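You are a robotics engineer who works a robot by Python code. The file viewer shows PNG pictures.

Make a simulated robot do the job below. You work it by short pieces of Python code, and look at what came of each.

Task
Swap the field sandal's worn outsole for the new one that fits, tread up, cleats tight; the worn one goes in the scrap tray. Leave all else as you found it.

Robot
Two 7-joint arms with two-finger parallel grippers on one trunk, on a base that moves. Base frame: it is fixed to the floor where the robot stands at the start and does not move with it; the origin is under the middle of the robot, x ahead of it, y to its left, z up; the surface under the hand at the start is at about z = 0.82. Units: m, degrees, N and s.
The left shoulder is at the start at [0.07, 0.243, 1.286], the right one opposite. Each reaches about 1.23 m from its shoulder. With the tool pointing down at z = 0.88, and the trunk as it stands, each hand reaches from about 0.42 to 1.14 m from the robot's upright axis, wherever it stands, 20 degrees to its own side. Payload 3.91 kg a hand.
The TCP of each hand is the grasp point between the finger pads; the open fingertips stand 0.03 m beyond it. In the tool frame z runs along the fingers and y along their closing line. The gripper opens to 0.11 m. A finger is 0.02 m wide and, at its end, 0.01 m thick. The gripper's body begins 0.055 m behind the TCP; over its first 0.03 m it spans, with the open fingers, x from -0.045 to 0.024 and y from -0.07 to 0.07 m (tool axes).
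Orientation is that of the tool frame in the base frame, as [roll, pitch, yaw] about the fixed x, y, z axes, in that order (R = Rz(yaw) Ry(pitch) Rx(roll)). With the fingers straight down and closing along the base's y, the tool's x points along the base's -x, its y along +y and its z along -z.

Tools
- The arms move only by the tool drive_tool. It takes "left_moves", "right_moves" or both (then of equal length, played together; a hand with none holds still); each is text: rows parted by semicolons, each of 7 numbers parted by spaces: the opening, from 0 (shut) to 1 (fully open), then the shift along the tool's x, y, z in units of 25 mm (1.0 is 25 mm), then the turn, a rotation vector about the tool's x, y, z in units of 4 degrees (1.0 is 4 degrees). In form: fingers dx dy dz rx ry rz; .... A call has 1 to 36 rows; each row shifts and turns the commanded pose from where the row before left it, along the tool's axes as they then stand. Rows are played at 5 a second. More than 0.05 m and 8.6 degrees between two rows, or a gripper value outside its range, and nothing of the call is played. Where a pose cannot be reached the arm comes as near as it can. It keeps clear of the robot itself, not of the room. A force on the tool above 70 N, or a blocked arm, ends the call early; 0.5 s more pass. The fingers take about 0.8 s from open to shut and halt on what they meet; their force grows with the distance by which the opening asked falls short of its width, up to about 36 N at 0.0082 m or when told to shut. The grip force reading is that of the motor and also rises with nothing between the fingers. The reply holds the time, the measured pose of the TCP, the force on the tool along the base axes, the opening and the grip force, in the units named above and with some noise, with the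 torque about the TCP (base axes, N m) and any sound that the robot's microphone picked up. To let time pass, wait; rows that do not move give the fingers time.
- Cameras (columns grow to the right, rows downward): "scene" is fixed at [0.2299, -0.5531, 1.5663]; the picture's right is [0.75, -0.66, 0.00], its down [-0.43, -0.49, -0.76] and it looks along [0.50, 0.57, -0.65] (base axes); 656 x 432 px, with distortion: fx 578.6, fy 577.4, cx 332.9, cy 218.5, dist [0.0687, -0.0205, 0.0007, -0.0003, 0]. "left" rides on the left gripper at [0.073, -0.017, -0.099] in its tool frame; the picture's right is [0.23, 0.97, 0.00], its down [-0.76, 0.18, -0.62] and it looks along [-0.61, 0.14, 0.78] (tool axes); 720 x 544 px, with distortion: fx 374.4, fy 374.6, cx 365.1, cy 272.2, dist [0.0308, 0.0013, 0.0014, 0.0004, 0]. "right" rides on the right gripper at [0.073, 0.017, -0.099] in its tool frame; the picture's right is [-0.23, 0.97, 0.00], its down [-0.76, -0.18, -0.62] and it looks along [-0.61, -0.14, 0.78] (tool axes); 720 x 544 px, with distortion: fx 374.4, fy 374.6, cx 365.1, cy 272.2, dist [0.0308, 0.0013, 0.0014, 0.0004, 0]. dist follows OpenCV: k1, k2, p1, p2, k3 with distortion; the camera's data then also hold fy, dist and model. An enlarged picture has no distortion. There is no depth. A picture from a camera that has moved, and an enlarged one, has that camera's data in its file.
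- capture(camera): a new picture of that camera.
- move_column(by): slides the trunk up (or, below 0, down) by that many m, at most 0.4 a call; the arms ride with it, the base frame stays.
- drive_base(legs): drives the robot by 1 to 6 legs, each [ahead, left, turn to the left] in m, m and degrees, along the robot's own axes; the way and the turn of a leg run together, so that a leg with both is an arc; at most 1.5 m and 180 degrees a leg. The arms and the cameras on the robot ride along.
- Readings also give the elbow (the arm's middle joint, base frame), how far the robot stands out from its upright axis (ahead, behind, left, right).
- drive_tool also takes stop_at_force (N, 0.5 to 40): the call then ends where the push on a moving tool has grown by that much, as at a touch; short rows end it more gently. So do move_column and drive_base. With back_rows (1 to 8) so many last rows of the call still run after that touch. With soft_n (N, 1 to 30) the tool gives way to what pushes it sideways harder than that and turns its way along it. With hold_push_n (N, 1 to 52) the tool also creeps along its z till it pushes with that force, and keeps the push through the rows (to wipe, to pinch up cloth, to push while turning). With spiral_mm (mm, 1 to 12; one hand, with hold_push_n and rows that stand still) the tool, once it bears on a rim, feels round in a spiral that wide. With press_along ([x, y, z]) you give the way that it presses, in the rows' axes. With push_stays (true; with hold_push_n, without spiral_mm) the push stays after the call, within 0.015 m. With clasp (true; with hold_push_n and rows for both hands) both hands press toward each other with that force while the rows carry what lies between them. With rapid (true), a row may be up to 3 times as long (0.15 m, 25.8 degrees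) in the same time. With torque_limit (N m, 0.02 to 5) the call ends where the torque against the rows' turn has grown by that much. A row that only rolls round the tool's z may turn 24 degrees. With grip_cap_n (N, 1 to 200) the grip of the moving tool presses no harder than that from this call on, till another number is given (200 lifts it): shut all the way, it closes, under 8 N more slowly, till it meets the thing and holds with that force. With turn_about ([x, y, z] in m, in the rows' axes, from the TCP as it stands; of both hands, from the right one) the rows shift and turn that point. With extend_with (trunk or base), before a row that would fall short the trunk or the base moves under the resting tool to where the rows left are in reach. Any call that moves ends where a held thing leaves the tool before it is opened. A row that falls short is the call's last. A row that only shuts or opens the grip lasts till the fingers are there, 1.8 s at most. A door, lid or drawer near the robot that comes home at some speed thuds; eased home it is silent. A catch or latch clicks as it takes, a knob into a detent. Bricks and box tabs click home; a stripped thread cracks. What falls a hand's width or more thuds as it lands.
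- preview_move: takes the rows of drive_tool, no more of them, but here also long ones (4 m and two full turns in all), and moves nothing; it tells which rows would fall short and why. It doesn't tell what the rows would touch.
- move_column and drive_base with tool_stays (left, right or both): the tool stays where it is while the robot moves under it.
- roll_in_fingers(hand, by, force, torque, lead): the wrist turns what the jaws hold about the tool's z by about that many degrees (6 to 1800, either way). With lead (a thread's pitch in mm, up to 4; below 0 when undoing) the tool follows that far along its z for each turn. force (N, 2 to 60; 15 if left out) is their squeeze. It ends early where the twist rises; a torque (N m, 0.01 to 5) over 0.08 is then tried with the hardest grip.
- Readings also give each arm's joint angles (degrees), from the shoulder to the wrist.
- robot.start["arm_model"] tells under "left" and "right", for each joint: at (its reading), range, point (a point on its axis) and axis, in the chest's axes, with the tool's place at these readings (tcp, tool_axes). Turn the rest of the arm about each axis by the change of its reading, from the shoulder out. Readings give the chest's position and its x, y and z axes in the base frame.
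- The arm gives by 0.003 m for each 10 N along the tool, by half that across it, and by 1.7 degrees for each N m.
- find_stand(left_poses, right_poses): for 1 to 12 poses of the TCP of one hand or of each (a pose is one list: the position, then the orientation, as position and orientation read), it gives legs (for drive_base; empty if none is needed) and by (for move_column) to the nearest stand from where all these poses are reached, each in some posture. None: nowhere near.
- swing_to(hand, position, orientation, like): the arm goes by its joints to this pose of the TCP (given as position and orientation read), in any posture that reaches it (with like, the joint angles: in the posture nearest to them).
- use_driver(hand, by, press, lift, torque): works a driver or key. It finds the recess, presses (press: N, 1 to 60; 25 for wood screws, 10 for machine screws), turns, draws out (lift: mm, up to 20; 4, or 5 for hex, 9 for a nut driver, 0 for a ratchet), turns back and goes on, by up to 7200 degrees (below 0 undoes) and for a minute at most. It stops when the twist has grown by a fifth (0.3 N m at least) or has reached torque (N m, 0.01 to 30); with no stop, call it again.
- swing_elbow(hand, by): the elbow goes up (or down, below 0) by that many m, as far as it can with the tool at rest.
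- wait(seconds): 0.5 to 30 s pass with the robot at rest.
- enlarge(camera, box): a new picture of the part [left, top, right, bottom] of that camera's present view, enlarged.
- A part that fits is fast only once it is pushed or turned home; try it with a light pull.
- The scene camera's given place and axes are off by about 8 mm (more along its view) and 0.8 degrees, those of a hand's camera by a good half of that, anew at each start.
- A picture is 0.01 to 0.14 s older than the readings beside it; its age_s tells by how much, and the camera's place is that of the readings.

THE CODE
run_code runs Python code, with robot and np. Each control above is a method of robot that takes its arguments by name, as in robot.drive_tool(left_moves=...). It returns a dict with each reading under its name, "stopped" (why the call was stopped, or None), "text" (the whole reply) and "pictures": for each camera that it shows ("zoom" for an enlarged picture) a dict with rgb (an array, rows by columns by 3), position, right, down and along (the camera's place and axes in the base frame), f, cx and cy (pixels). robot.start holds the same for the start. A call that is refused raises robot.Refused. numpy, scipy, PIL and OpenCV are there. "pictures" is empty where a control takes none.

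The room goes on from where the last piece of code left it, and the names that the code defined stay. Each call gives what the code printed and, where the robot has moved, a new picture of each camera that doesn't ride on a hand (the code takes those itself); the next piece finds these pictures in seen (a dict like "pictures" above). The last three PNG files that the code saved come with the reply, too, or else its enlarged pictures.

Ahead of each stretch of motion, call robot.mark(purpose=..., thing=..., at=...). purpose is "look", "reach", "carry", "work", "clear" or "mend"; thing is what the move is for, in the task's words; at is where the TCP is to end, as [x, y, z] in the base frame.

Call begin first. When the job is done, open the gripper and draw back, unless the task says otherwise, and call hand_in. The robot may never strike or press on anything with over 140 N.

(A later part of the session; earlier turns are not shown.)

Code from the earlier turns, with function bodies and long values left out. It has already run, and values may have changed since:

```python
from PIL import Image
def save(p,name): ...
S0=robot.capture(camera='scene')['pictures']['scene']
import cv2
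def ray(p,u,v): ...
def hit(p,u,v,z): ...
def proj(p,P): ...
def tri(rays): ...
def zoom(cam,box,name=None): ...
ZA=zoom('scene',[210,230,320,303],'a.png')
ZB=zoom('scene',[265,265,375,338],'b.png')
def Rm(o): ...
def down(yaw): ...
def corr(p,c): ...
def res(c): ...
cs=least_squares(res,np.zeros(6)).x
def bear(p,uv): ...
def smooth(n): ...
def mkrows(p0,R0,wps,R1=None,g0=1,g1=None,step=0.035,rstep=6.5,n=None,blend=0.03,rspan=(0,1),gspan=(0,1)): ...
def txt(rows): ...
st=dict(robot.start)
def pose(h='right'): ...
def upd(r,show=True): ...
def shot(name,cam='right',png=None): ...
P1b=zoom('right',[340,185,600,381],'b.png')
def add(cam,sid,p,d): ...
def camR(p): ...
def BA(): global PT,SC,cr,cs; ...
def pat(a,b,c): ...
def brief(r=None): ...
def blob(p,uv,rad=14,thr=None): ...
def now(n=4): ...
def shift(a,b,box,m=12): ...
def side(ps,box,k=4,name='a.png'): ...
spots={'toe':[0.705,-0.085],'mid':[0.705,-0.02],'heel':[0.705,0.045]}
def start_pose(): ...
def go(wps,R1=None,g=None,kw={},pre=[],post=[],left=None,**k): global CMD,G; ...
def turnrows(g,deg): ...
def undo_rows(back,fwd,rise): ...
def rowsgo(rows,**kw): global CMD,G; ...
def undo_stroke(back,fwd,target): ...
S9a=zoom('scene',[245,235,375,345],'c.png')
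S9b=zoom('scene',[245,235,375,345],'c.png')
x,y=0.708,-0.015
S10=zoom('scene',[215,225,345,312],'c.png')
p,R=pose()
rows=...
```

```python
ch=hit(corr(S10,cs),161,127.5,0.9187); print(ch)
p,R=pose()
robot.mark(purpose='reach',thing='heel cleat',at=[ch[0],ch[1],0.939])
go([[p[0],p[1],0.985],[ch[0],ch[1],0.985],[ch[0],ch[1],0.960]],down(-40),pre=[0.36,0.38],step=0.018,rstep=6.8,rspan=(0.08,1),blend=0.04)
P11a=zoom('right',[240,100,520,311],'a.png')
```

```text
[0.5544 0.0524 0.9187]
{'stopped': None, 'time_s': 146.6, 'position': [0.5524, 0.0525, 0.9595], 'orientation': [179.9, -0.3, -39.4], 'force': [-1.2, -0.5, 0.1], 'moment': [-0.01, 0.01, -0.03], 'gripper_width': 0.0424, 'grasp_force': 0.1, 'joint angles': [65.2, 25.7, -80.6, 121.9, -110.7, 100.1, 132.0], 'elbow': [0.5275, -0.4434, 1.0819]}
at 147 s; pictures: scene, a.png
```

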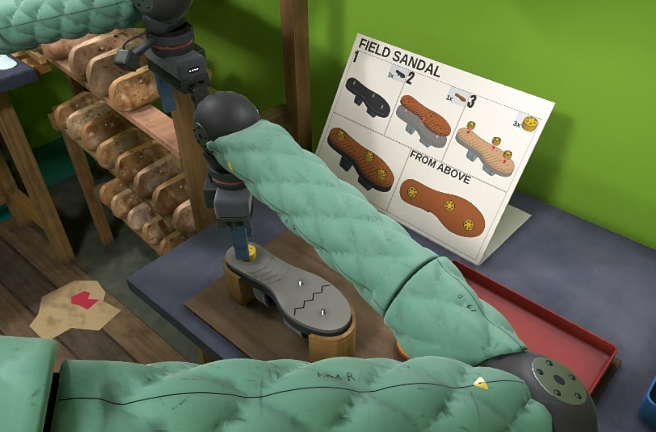

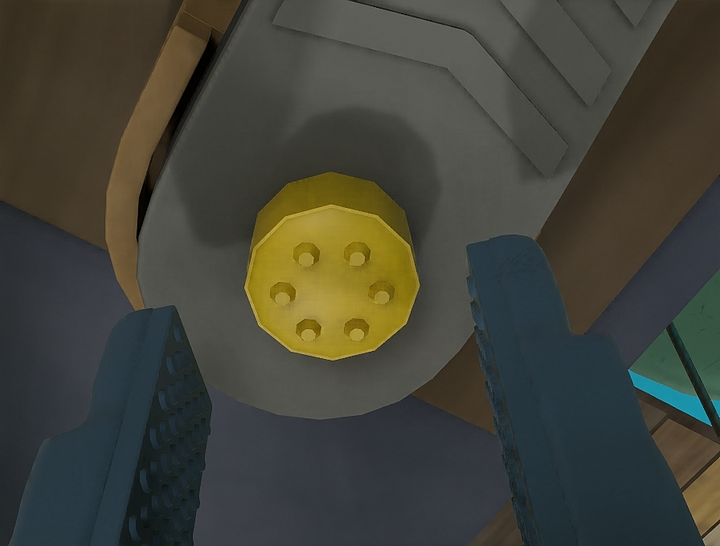

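```python
c=hit(corr(P11a,cr),332,286,0.9187); print(c)
c=(c+ch)/2; ch=c
go([[c[0],c[1],0.9395]],down(-40),step=0.007,kw=dict(stop_at_force=8))
if not st['stopped'] and np.linalg.norm(pose()[0][:2]-c[:2])<0.0025:
    robot.mark(purpose='work',thing='heel cleat',at=[c[0],c[1],0.943])
    rowsgo([[0.16,0,0,0,0,0,0],[0.16,0,0,0,0,0,-1],[0.16,0,0,0,0,0,-2]]+turnrows(0.16,-258))
P12a=zoom('right',[240,130,520,341],'a.png')
S12=zoom('scene',[205,215,365,345],'c.png')
```

```text
[0.5546 0.0507 0.9187]
{'stopped': None, 'time_s': 147.9, 'position': [0.5539, 0.0525, 0.939], 'orientation': [-179.7, -0.2, -40.1], 'force': [-0.3, 0.6, 0.3], 'moment': [-0.02, -0.03, 0.0], 'gripper_width': 0.0424, 'grasp_force': 0.0, 'joint angles': [63.9, 26.0, -81.5, 121.3, -112.9, 98.7, 131.7], 'elbow': [0.5213, -0.4484, 1.0726]}
{'stopped': None, 'time_s': 151.6, 'position': [0.5543, 0.0512, 0.9386], 'orientation': [-179.9, 0.5, -129.8], 'force': [3.3, 3.8, 2.6], 'moment': [0.0, -0.04, -0.02], 'gripper_width': 0.0263, 'grasp_force': 31.4, 'joint angles': [86.6, 25.0, -104.8, 121.2, -102.1, 77.6, -132.1], 'elbow': [0.5745, -0.4381, 1.2462]}
at 152 s; pictures: scene, a.png, c.png
```

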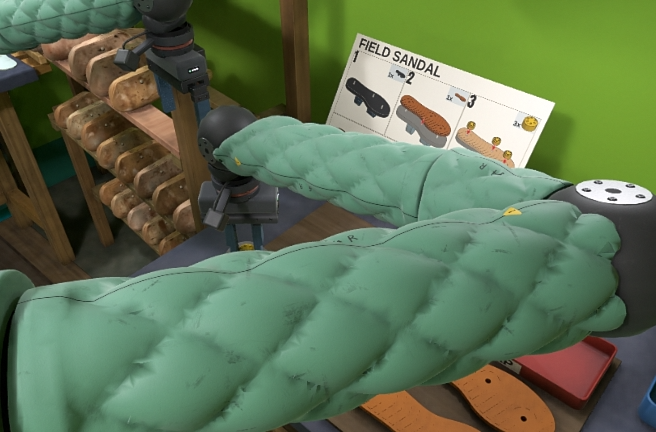

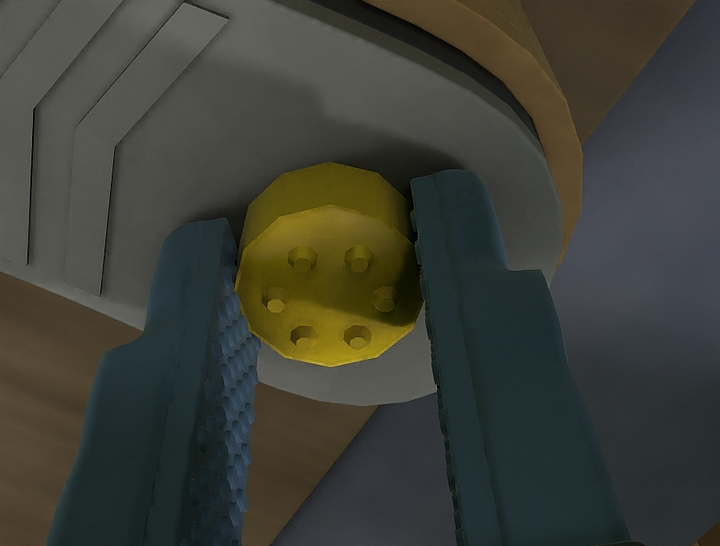

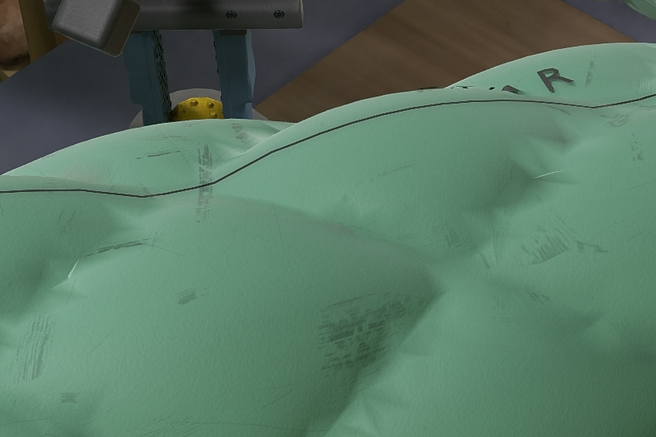

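```python
for back,fwd,z in [(240,240,0.9402),(240,240,0.9409),(240,240,0.9416),(240,250,0.9423)]:
    r=undo_stroke(back,fwd,[0.5549,0.0523,z])
    if r['stopped'] or np.linalg.norm(r['right_force'])>10: break
P13=shot('P13',png='r.png')
```

```text
{'stopped': None, 'time_s': 158.9, 'position': [0.5553, 0.0524, 0.9404], 'orientation': [-179.9, 0.2, -129.7], 'force': [3.1, -1.0, -0.6], 'moment': [0.14, 0.01, -0.02], 'gripper_width': 0.0265, 'grasp_force': 17.7, 'joint angles': [86.5, 25.0, -104.5, 121.2, -101.9, 78.0, -132.3], 'elbow': [0.5741, -0.4378, 1.2465]}
{'stopped': None, 'time_s': 165.4, 'position': [0.5555, 0.0525, 0.9418], 'orientation': [180.0, 0.5, -129.8], 'force': [4.4, 2.5, 4.3], 'moment': [0.03, -0.03, -0.01], 'gripper_width': 0.0265, 'grasp_force': 17.3, 'joint angles': [87.1, 24.9, -104.9, 121.3, -101.8, 77.3, -132.1], 'elbow': [0.574, -0.438, 1.2496]}
{'stopped': None, 'time_s': 172.3, 'position': [0.5551, 0.0523, 0.9413], 'orientation': [-180.0, 0.1, -129.8], 'force': [2.2, 0.3, 0.9], 'moment': [0.01, -0.02, -0.02], 'gripper_width': 0.0265, 'grasp_force': 17.7, 'joint angles': [87.1, 24.8, -105.1, 121.2, -101.7, 77.4, -132.1], 'elbow': [0.5743, -0.4341, 1.2525]}
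{'stopped': None, 'time_s': 178.7, 'position': [0.5538, 0.0518, 0.9414], 'orientation': [-179.7, 0.4, -119.8], 'force': [4.5, 0.6, 1.2], 'moment': [0.0, -0.06, -0.04], 'gripper_width': 0.0265, 'grasp_force': 17.7, 'joint angles': [87.9, 24.7, -105.8, 121.5, -101.6, 76.7, -141.8], 'elbow': [0.5763, -0.4372, 1.2571]}
at 179 s; pictures: scene, r.png
```

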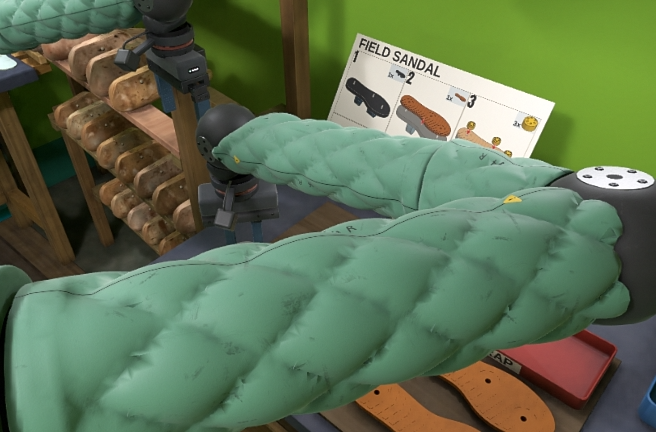

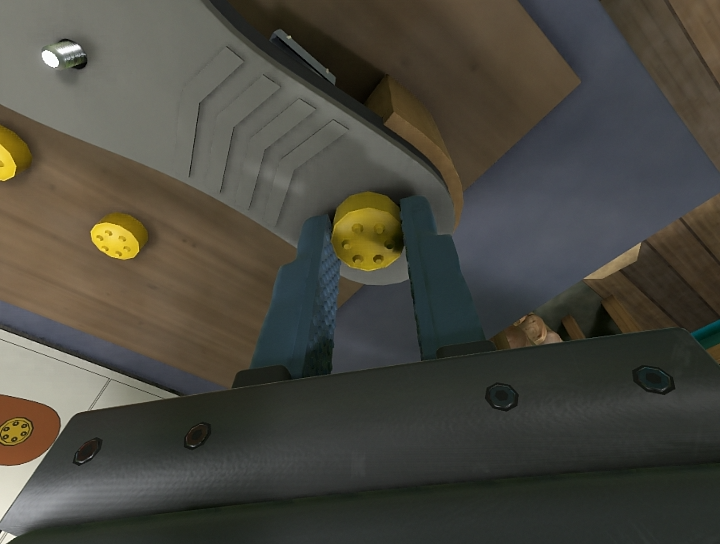

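```python
robot.mark(purpose='carry',thing='heel cleat',at=[0.70,0.055,0.863])
p,R=pose()
go([[p[0]+0.0008,p[1],p[2]+0.001],[p[0]+0.0008,p[1],p[2]+0.005]],n=3)
P14=shot('P14',png='r.png')
print('tread',shift(P13,P14,(190,45,300,150)),'stud',shift(P13,P14,(35,30,95,80),m=20),'cup',shift(P13,P14,(360,70,420,110)))
```

```text
{'stopped': None, 'time_s': 179.8, 'position': [0.5541, 0.052, 0.9456], 'orientation': [-179.8, 0.2, -119.9], 'force': [0.3, -0.3, 0.2], 'moment': [0.0, 0.03, -0.05], 'gripper_width': 0.0265, 'grasp_force': 17.5, 'joint angles': [88.1, 24.7, -105.5, 121.5, -101.1, 77.0, -141.8], 'elbow': [0.5759, -0.4357, 1.2578]}
tread (np.float64(4.399999999999999), np.float64(-1.0), 0.9357928037643433) stud (np.float64(10.0), np.float64(-1.0), 0.9560456275939941) cup (np.float64(0.40000000000000036), np.float64(-0.8000000000000007), 0.991967499256134)
at 180 s; pictures: scene, r.png
```

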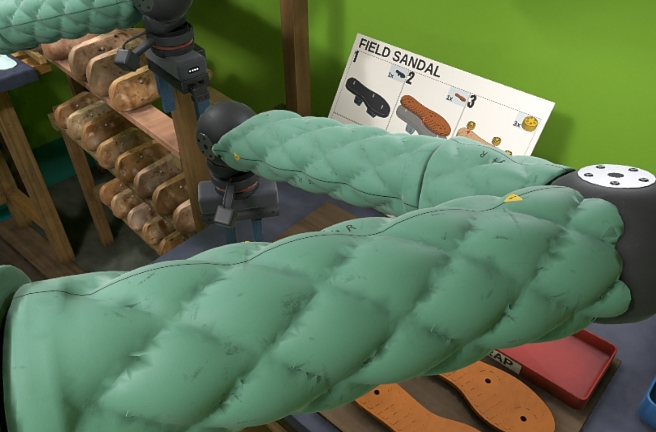

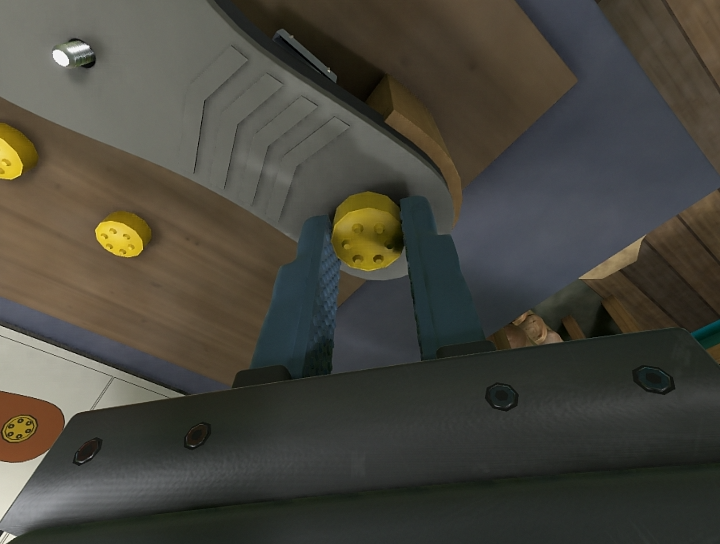

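```python
p,R=start_pose()
x,y=0.70,0.052
go([[p[0],p[1],0.98],[x,y,0.98],[x,y,0.872]],down(135),step=0.016,rstep=6.8,rspan=(0.07,0.95),blend=0.035)
go([[x,y,0.859]],down(135),step=0.002,kw=dict(stop_at_force=3))
spots['heel']=list(st['right_position'][:2])
P15=shot('P15',png='r.png')
# outline of the worn sole from the first scene pictures
for uv in [(330,108),(400,160),(470,208),(540,240)]: print('far',hit(corr(ZA,cs),*uv,0.9062))
for uv in [(190,264),(260,292),(330,322),(365,345),(385,375),(405,430)]: print('near',hit(corr(ZA,cs),*uv,0.9062))
for uv in [(100,150),(130,100),(190,69),(260,74)]: print('heel',hit(corr(ZA,cs),*uv,0.9062))
for uv in [(380,389),(470,368),(510,310),(500,230)]: print('toe',hit(corr(ZB,cs),*uv,0.9062))
for uv in [(414,297),(452,260),(621,347),(584,401)]: print('tray',hit(corr(S0,cs),*uv,0.856))
```

```text
{'stopped': None, 'time_s': 183.8, 'position': [0.7003, 0.0515, 0.8713], 'orientation': [-179.6, -0.1, 134.8], 'force': [0.4, -0.5, -0.3], 'moment': [0.0, 0.01, 0.03], 'gripper_width': 0.0265, 'grasp_force': 17.4, 'joint angles': [80.8, 23.0, -102.4, 101.0, -102.0, 76.2, -54.3], 'elbow': [0.5749, -0.4209, 1.1941]}
{'stopped': None, 'time_s': 185.5, 'position': [0.7007, 0.0524, 0.8602], 'orientation': [-179.6, -0.1, 134.9], 'force': [0.1, 0.0, 0.8], 'moment': [0.03, 0.01, 0.01], 'gripper_width': 0.0265, 'grasp_force': 17.5, 'joint angles': [80.1, 22.7, -102.8, 100.4, -102.7, 75.6, -54.4], 'elbow': [0.5767, -0.4188, 1.1885]}
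far [0.587  0.0489 0.9062]
far [0.5894 0.02   0.9062]
far [ 0.5927 -0.0068  0.9062]
far [ 0.5994 -0.0282  0.9062]
near [0.525  0.0244 0.9062]
near [0.5331 0.0042 0.9062]
near [ 0.5407 -0.0162  0.9062]
near [ 0.5428 -0.0285  0.9062]
near [ 0.5406 -0.0401  0.9062]
near [ 0.5335 -0.0581  0.9062]
heel [0.5305 0.076  0.9062]
heel [0.5474 0.0873 0.9062]
heel [0.5668 0.0871 0.9062]
heel [0.5803 0.0727 0.9062]
toe [ 0.5565 -0.147   0.9062]
toe [ 0.5768 -0.1562  0.9062]
toe [ 0.5958 -0.1492  0.9062]
toe [ 0.6109 -0.1286  0.9062]
tray [ 0.7287 -0.1542  0.856 ]
tray [ 0.8396 -0.1382  0.856 ]
tray [ 0.8861 -0.4143  0.856 ]
tray [ 0.7658 -0.4283  0.856 ]
at 185 s; pictures: scene, r.png
```

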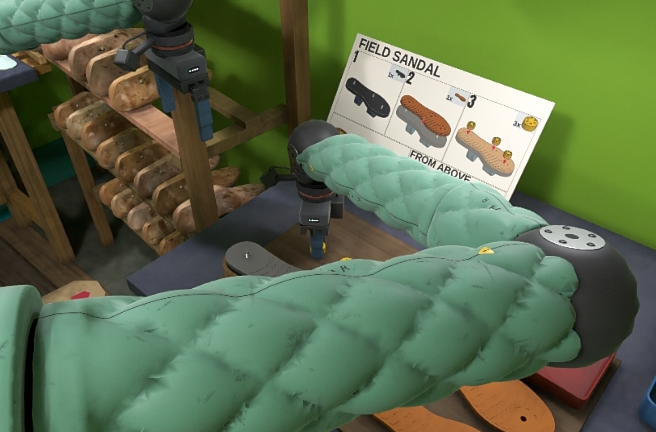

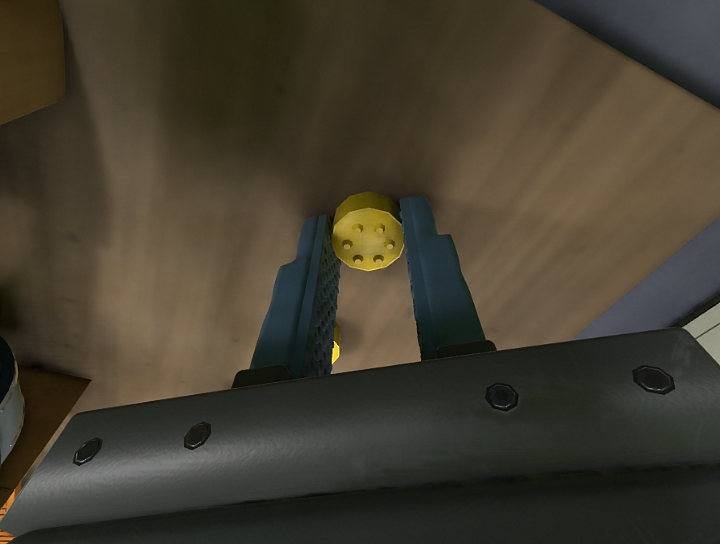

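```python
p,R=start_pose()
W=np.array([0.5676,-0.0148])
robot.mark(purpose='reach',thing='worn outsole',at=[W[0],W[1],0.9325])
go([[p[0],p[1],0.985],[W[0],W[1],0.99],[W[0],W[1],0.962]],down(104),g=0.66,gspan=(0.15,0.8),pre=[0.36,0.38],step=0.02,rspan=(0.15,0.95),blend=0.04)
P16=shot('P16',png='r.png'); pose16=pose()
P16a=zoom('right',[200,60,560,332],'a.png')
S16=zoom('scene',[215,215,395,335],'c.png')
```

```text
{'stopped': None, 'time_s': 189.5, 'position': [0.566, -0.0163, 0.9602], 'orientation': [179.8, 0.0, 104.0], 'force': [-0.3, 0.0, -0.3], 'moment': [0.0, -0.01, 0.01], 'gripper_width': 0.0736, 'grasp_force': 0.0, 'joint angles': [84.5, 33.6, -100.1, 124.6, -102.1, 81.8, -11.8], 'elbow': [0.5382, -0.5129, 1.2356]}
at 190 s; pictures: scene, r.png, a.png, c.png
```

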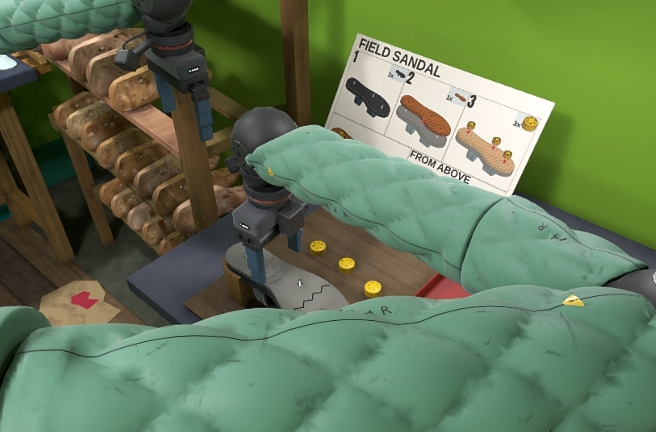

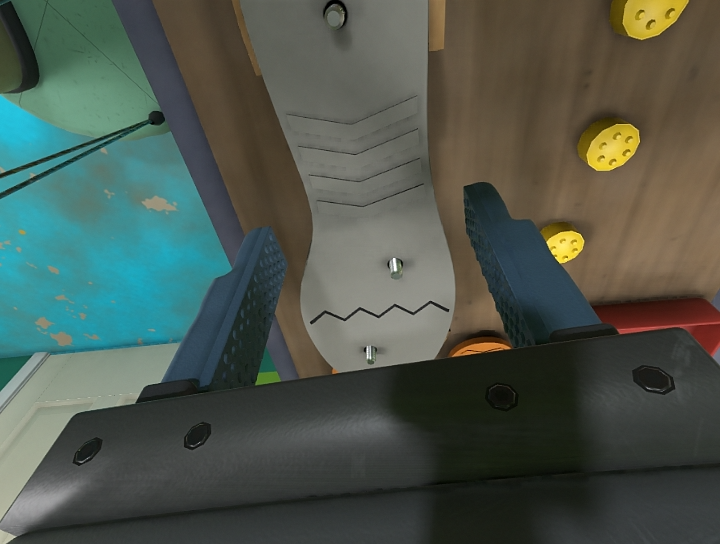

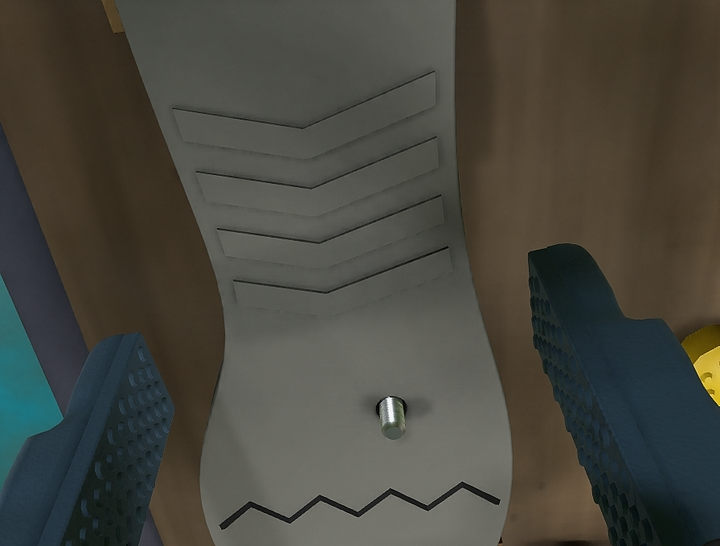

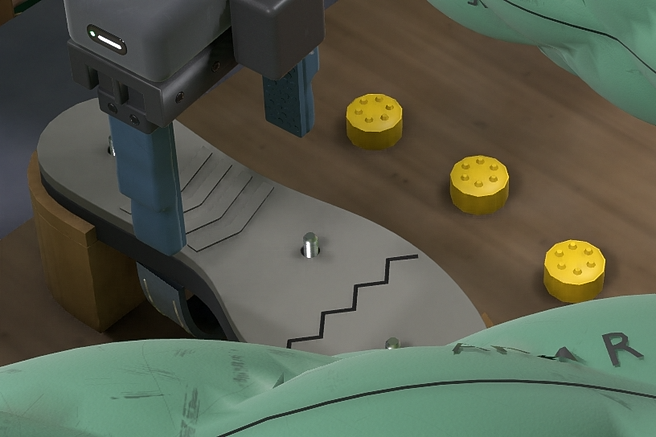

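```python
def ortho(p,c,z,centre,yaw,half=(0.06,0.13),res=0.00025,grid=0.01):
    # picture: columns along the closing axis, rows along -tool x
    R=down(yaw); ex=R[:,1]; ey=-R[:,0]
    a=np.arange(-half[0],half[0],res); b=np.arange(-half[1],half[1],res)
    A,B=np.meshgrid(a,b); P=np.array([centre[0],centre[1],z])+A[...,None]*ex+B[...,None]*ey
    uv=proj(corr(p,c),P.reshape(-1,3)).reshape(*A.shape,2).astype(np.float32)
    im=cv2.remap(np.asarray(p['rgb']),uv[...,0],uv[...,1],cv2.INTER_CUBIC)
    if grid:
        o=im.copy()
        for k in range(-40,41):
            col=(255,0,0) if k==0 else (255,255,255)
            u=int(round((k*grid+half[0])/res)); v=int(round((k*grid+half[1])/res))
            cv2.line(o,(u,0),(u,im.shape[0]),col,1); cv2.line(o,(0,v),(im.shape[1],v),col,1)
        im=cv2.addWeighted(im,.7,o,.3,0)
    return im
Image.fromarray(ortho(P16a,cr,0.9062,W,104,half=(0.06,0.05),res=0.00015)).save('a.png')
H1=zoom('right',[275,0,395,90]);H2=zoom('right',[335,225,455,315]);H3=zoom('right',[310,305,430,395])
side([H1,H2,H3],(200,0,520,400),k=1,name='b.png')
zz=[(221,527),(251,504),(290,520),(321,497),(358,514),(391,491),(428,508),(462,485),(499,503)]
for i,uv in enumerate(zz): print(hit(corr(P16a,cr),*uv,PT[f'z{i}'][2]),PT[f'z{i}'])
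print(tri([ray(corr(P16a,cr),499,503),ray(corr(S16,cs),417,256)]),tri([ray(corr(P16a,cr),448,247),ray(corr(S16,cs),273,187)]))
side([ZB,ZA],(250,290,520,437),k=2,name='c.png')
```

```text
[ 0.536  -0.0939  0.9067] [ 0.5371 -0.0947  0.9067]
[ 0.5449 -0.0852  0.9061] [ 0.5454 -0.0857  0.9061]
[ 0.5557 -0.0907  0.9066] [ 0.5563 -0.0917  0.9066]
[ 0.5643 -0.0819  0.9063] [ 0.5649 -0.0827  0.9063]
[ 0.5747 -0.0879  0.9066] [ 0.5756 -0.0888  0.9066]
[ 0.5834 -0.0792  0.9063] [ 0.5842 -0.0798  0.9063]
[ 0.5941 -0.0851  0.9066] [ 0.5948 -0.0861  0.9066]
[ 0.6024 -0.0763  0.9065] [ 0.6035 -0.077   0.9065]
[ 0.6136 -0.0831  0.9063] [ 0.6142 -0.0833  0.9063]
(array([ 0.6131, -0.0825,  0.9066]), [0.0003951953818196724, 0.00039519538181954016]) (array([ 0.5919, -0.0088,  0.904 ]), [0.00116851661417452, 0.0011685166141746299])
at 190 s; pictures: a.png, b.png, c.png
```

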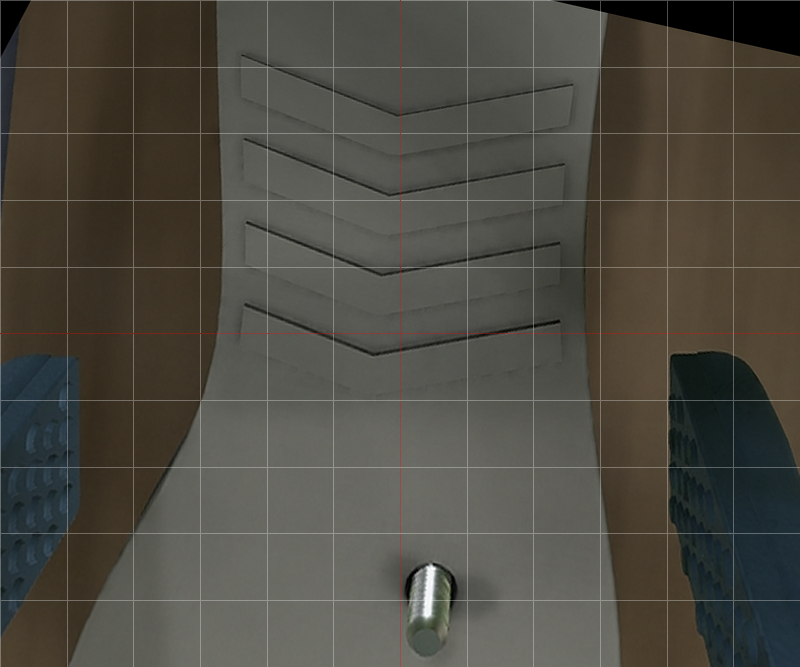

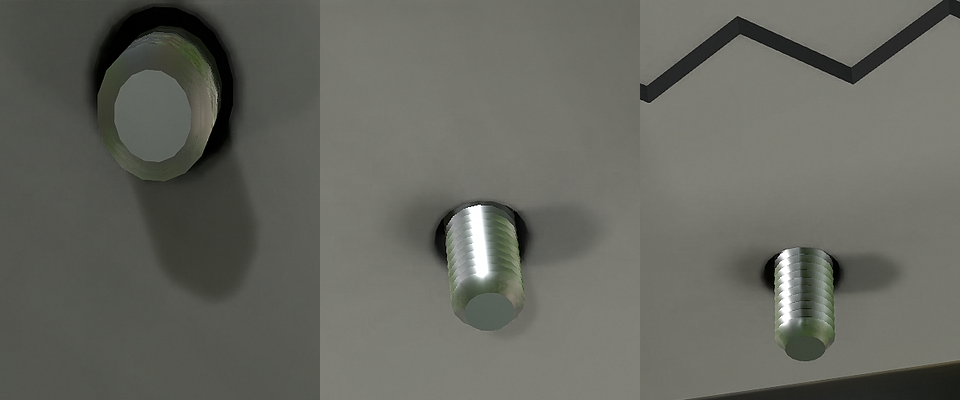

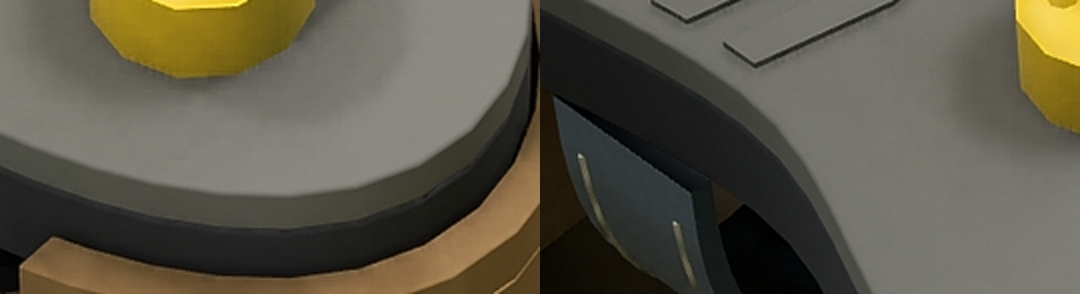

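```python
for h,t,b in [(H1,(353,116),(364,88)),(H2,(369,311),(361,237)),(H3,(365,348),(363,272))]:
    print(hit(corr(h,cr),*b,0.9063),hit(corr(h,cr),*t,0.9153),hit(corr(h,cr),*t,0.9163))
Rw=down(104); Wg=np.r_[W,0]+Rw[:,0]*0.009+Rw[:,1]*0.0005; print(Wg)
go([[Wg[0],Wg[1],0.945],[Wg[0],Wg[1],0.9322]],Rw,g=0.62,step=0.007,kw=dict(stop_at_force=8))
P17a=zoom('right',[200,100,560,372],'a.png')
S17=zoom('scene',[225,235,335,308],'c.png')
```

```text
[0.5542 0.0517 0.9063] [0.5542 0.0511 0.9153] [0.5542 0.0512 0.9163]
[ 0.5814 -0.0509  0.9063] [ 0.5815 -0.0516  0.9153] [ 0.5814 -0.0508  0.9163]
[ 0.571  -0.1171  0.9063] [ 0.5712 -0.1178  0.9153] [ 0.5711 -0.1165  0.9163]
[ 0.5659 -0.0059  0.    ]
{'stopped': None, 'time_s': 191.4, 'position': [0.5662, -0.0051, 0.9321], 'orientation': [179.9, 0.0, 104.0], 'force': [0.8, 0.0, -0.7], 'moment': [0.02, 0.0, 0.01], 'gripper_width': 0.0674, 'grasp_force': 0.0, 'joint angles': [82.4, 32.1, -101.3, 123.0, -104.5, 80.9, -11.4], 'elbow': [0.5431, -0.5001, 1.2117]}
at 191 s; pictures: scene, a.png, c.png
```

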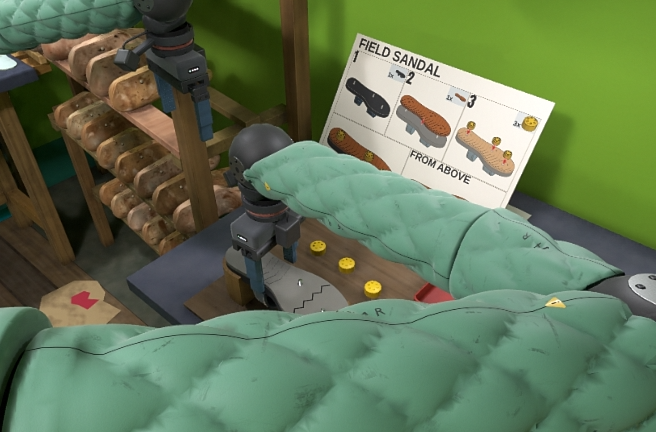

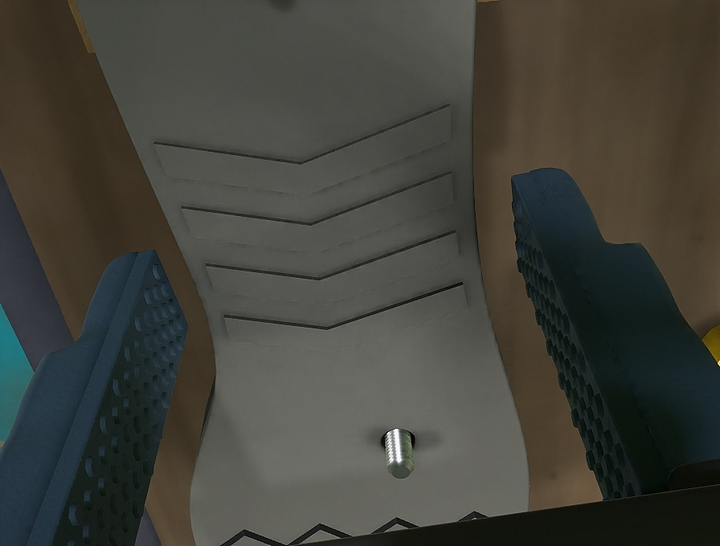

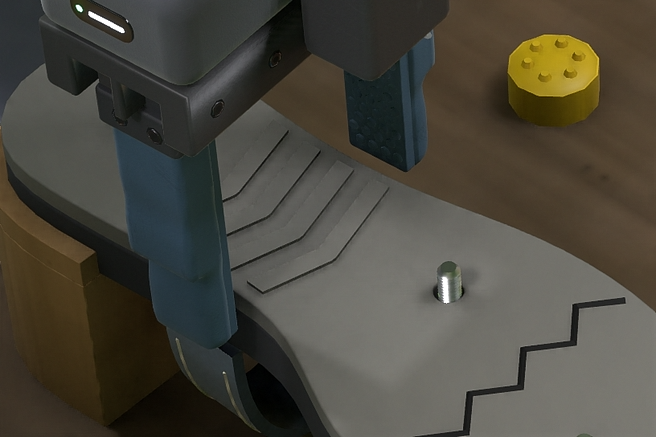

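```python
rowsgo([[0.42,0,0,0,0,0,0]])
P18=shot('P18'); pose18=pose()
P18a=zoom('right',[200,100,560,372],'a.png')
S18=zoom('scene',[225,235,335,308],'c.png')
```

```text
{'stopped': None, 'time_s': 192.2, 'position': [0.5658, -0.005, 0.9321], 'orientation': [-179.9, 0.2, 104.0], 'force': [-0.6, -0.8, 0.0], 'moment': [0.01, 0.01, -0.06], 'gripper_width': 0.0556, 'grasp_force': 32.4, 'joint angles': [82.4, 32.1, -101.3, 123.0, -104.4, 80.9, -11.3], 'elbow': [0.5431, -0.5001, 1.2117]}
  >> right_mean force: [0.12, -0.05, 0.13]
at 192 s; pictures: scene, a.png, c.png
```

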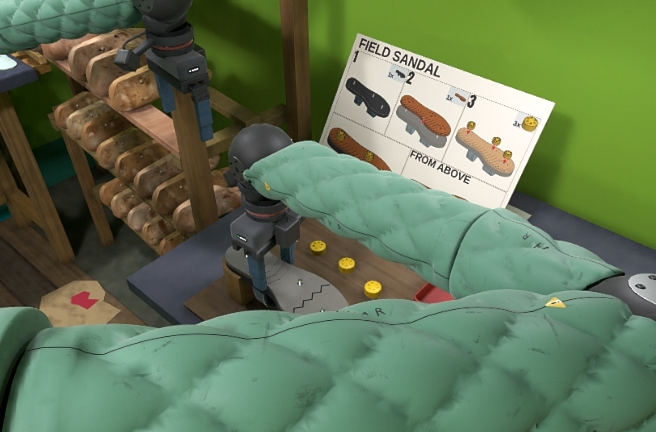

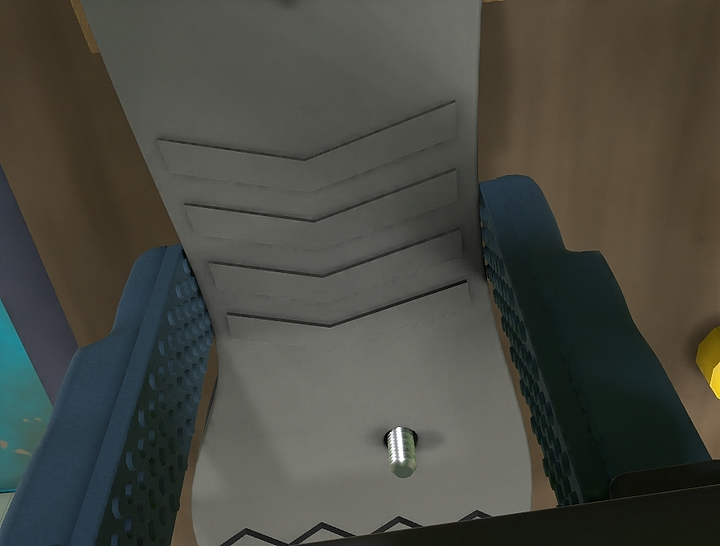

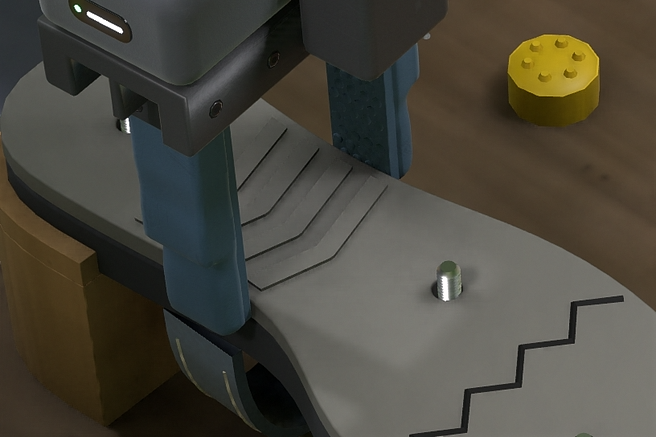

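```python
robot.mark(purpose='carry',thing='worn outsole',at=[0.80,-0.255,0.868])
p,R=start_pose()
go([[p[0],p[1],p[2]+0.005]],n=3)
P19a=zoom('right',[200,100,560,372],'a.png')
S19=zoom('scene',[225,235,335,308],'c.png')
```

```text
{'stopped': None, 'time_s': 193.0, 'position': [0.5651, -0.0059, 0.9383], 'orientation': [-179.9, 0.2, 104.0], 'force': [-0.3, -0.8, -1.6], 'moment': [0.02, -0.01, 0.04], 'gripper_width': 0.0556, 'grasp_force': 32.3, 'joint angles': [82.7, 32.3, -101.0, 123.2, -104.0, 81.1, -11.4], 'elbow': [0.5431, -0.4986, 1.2162]}
at 193 s; pictures: scene, a.png, c.png
```

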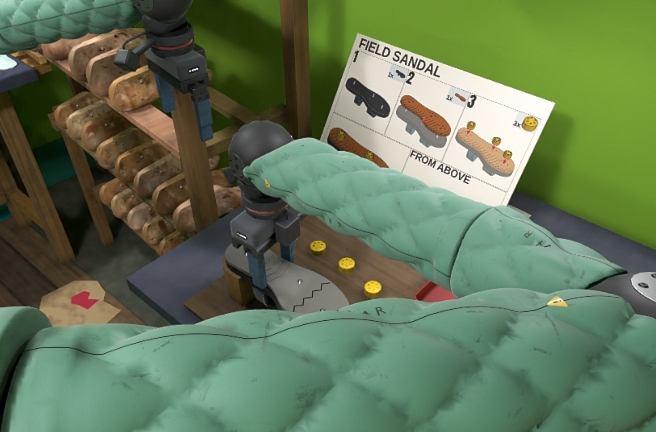

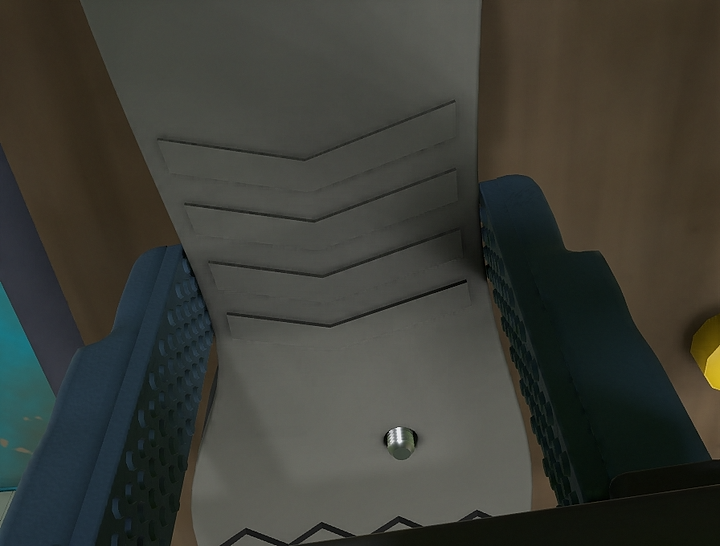

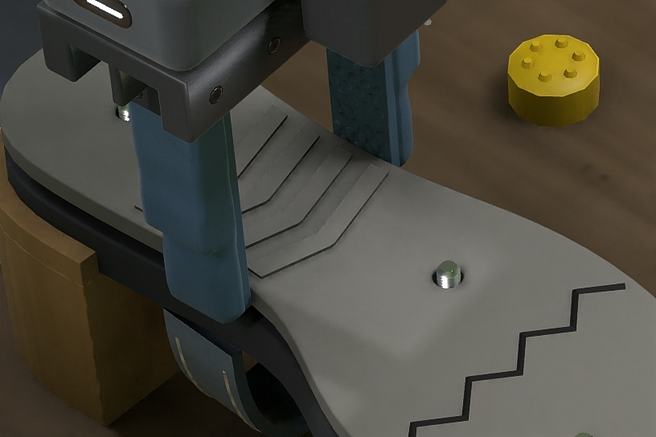

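```python
p,R=start_pose()
go([[p[0],p[1],0.956]],n=4)
go([[p[0],p[1],0.98],[0.8005,-0.255,0.975],[0.8005,-0.255,0.90]],down(107),step=0.025,blend=0.04)
P20=shot('P20',png='r.png')
S20=zoom('scene',[390,230,656,420],'c.png')
S20b=zoom('scene',[215,225,375,335],'b.png')
```

```text
{'stopped': None, 'time_s': 194.1, 'position': [0.5665, -0.0051, 0.9552], 'orientation': [-179.9, 0.2, 104.0], 'force': [0.5, -0.3, -0.9], 'moment': [0.0, -0.02, -0.01], 'gripper_width': 0.0556, 'grasp_force': 31.9, 'joint angles': [83.8, 32.5, -99.9, 123.8, -102.4, 82.1, -11.4], 'elbow': [0.5411, -0.5014, 1.2255]}
{'stopped': None, 'time_s': 198.6, 'position': [0.8007, -0.255, 0.8994], 'orientation': [180.0, -0.1, 106.8], 'force': [0.7, -0.7, -1.2], 'moment': [0.04, -0.03, -0.02], 'gripper_width': 0.0556, 'grasp_force': 32.4, 'joint angles': [82.4, 46.7, -99.8, 97.0, -97.6, 74.9, -55.0], 'elbow': [0.4628, -0.6115, 1.225]}
at 199 s; pictures: scene, r.png, c.png, b.png
```

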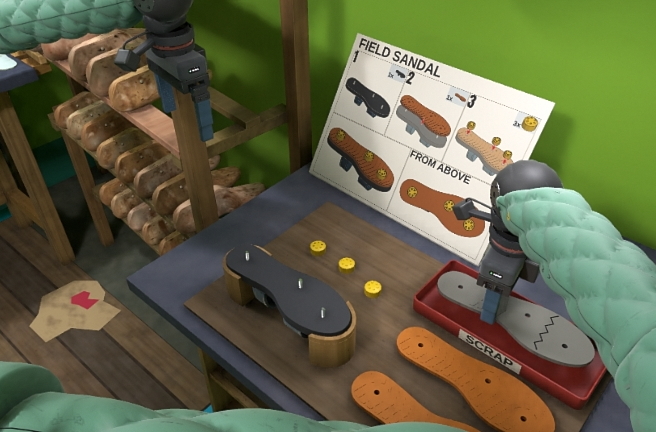

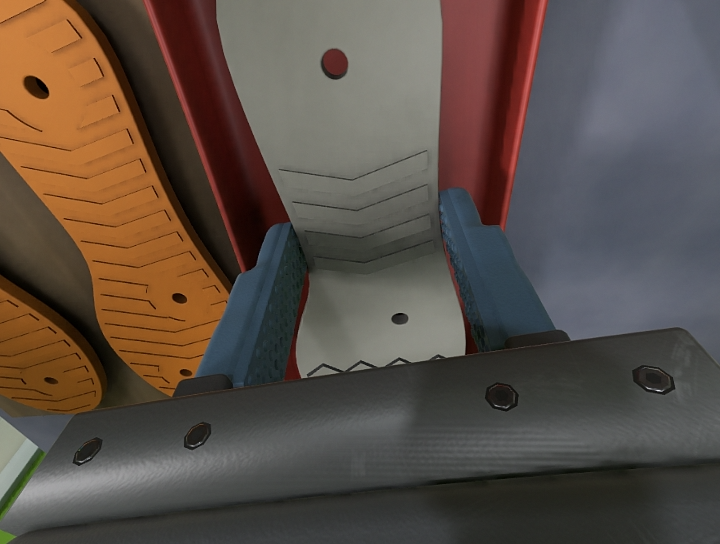

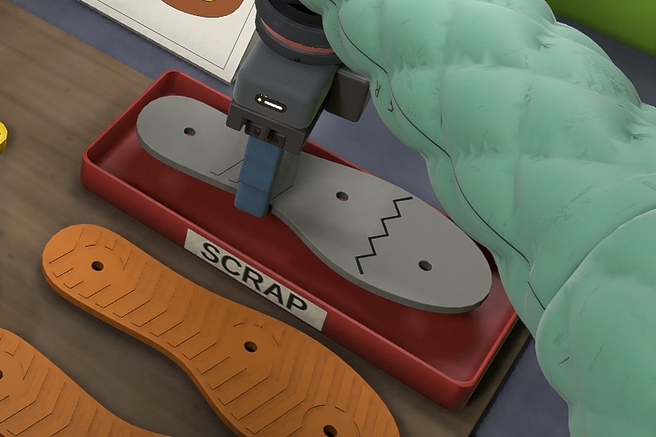

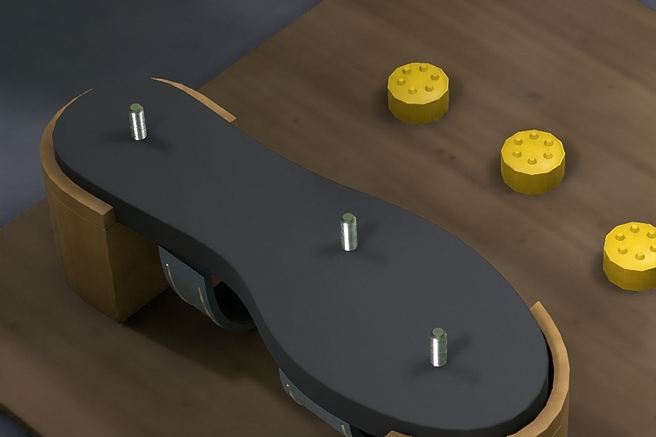

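```python
Bt=hit(corr(P20,cr),51,380,0.840); Bm=hit(corr(P1b,cr),198,430,0.8415)
print('B',pat(PT['Bh'],Bm,Bt),'A',pat(PT['Ah'],PT['Am'],PT['At']),'studs',pat(np.array([0.5542,0.0517]),np.array([0.5814,-0.0509]),np.array([0.571,-0.1171])))
print([hit(corr(P20,cr),*uv,0.840) for uv in [(36,87),(179,298),(186,372)]])
ST=[zoom('scene',[215,225,325,298]),zoom('scene',[260,260,370,333])]
go([[0.8005,-0.255,0.860]],down(107),step=0.004,kw=dict(stop_at_force=3))
S21=zoom('scene',[390,230,656,420],'c.png')
P21=shot('P21',png='r.png')
```

```text
B (np.float64(0.1729338096824317), np.float64(0.10614102744814806), np.float64(-0.015242095428335576), np.float64(-79.96636178102978)) A (np.float64(0.1711596522038192), np.float64(0.1059613307658367), np.float64(0.017777877197994063), np.float64(-84.76127237699433)) studs (np.float64(0.1696339588643736), np.float64(0.10478939546657758), np.float64(0.016905105671045424), np.float64(-84.31629366461554))
[array([ 0.6738, -0.2195,  0.84  ]), array([ 0.7006, -0.3241,  0.84  ]), array([ 0.6899, -0.3909,  0.84  ])]
{'stopped': "stopped in row 10 (right hand): the force on the tool changed by as much as was asked; the commanded pose now lies on the row's line, as far along as the tool got", 'time_s': 201.3, 'position': [0.8003, -0.2544, 0.8645], 'orientation': [-179.9, 0.0, 106.8], 'force': [0.6, 0.1, -1.2], 'moment': [-0.02, 0.01, -0.04], 'gripper_width': 0.0556, 'grasp_force': 31.6, 'joint angles': [80.8, 45.8, -101.3, 95.5, -98.9, 72.5, -55.0], 'elbow': [0.4668, -0.6042, 1.2136]}
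  >> stopped in row 10 (right hand): the force on the tool changed by as much as was asked; the commanded pose now lies on the row's line, as far along as the tool got
at 201 s; pictures: scene, c.png, r.png
```

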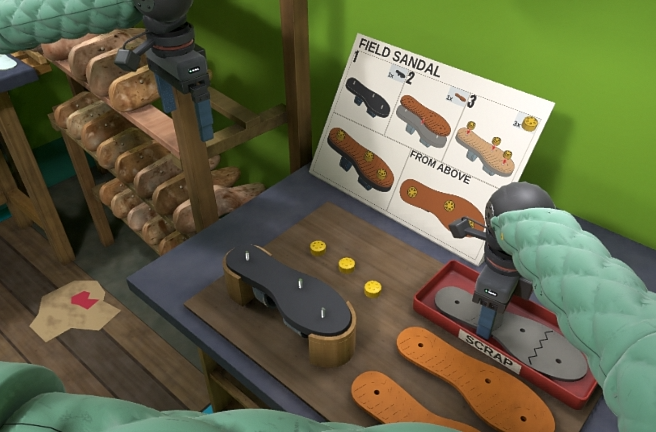

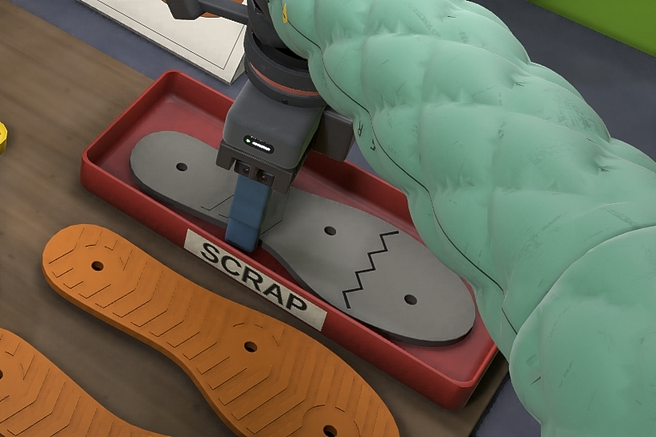

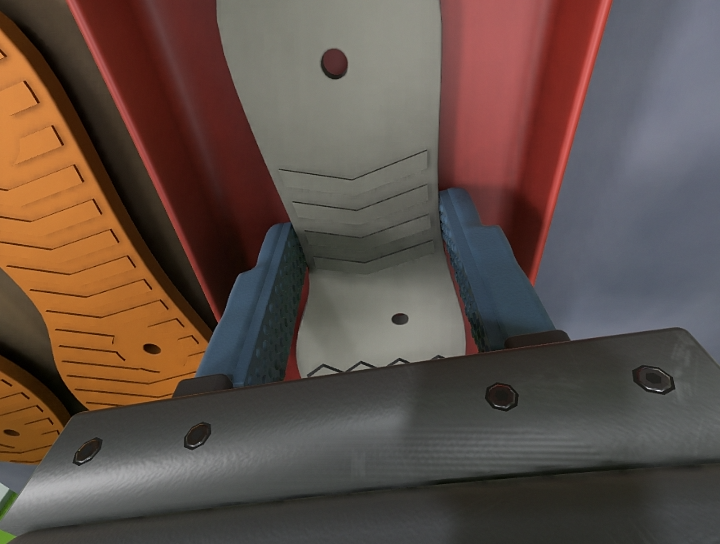

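```python
p,R=start_pose()
A=np.array([0.6868,-0.2763])
robot.mark(purpose='reach',thing='new outsole',at=[A[0],A[1],0.863])
go([[p[0],p[1],0.925],[A[0],A[1],0.925],[A[0],A[1],0.897]],down(103.6),pre=[0.6],step=0.018,blend=0.03)
P22=shot('P22',png='r.png'); pose22=pose()
P22a=zoom('right',[200,0,640,390],'a.png')
S22=zoom('scene',[380,290,600,432],'c.png')
```

```text
{'stopped': None, 'time_s': 204.3, 'position': [0.6866, -0.2774, 0.8969], 'orientation': [179.6, -0.2, 103.8], 'force': [-0.1, 0.0, -0.3], 'moment': [-0.02, -0.01, 0.01], 'gripper_width': 0.0663, 'grasp_force': 0.1, 'joint angles': [81.9, 56.1, -101.8, 113.0, -102.4, 74.2, -44.6], 'elbow': [0.3959, -0.6685, 1.2303]}
at 204 s; pictures: scene, r.png, a.png, c.png
```

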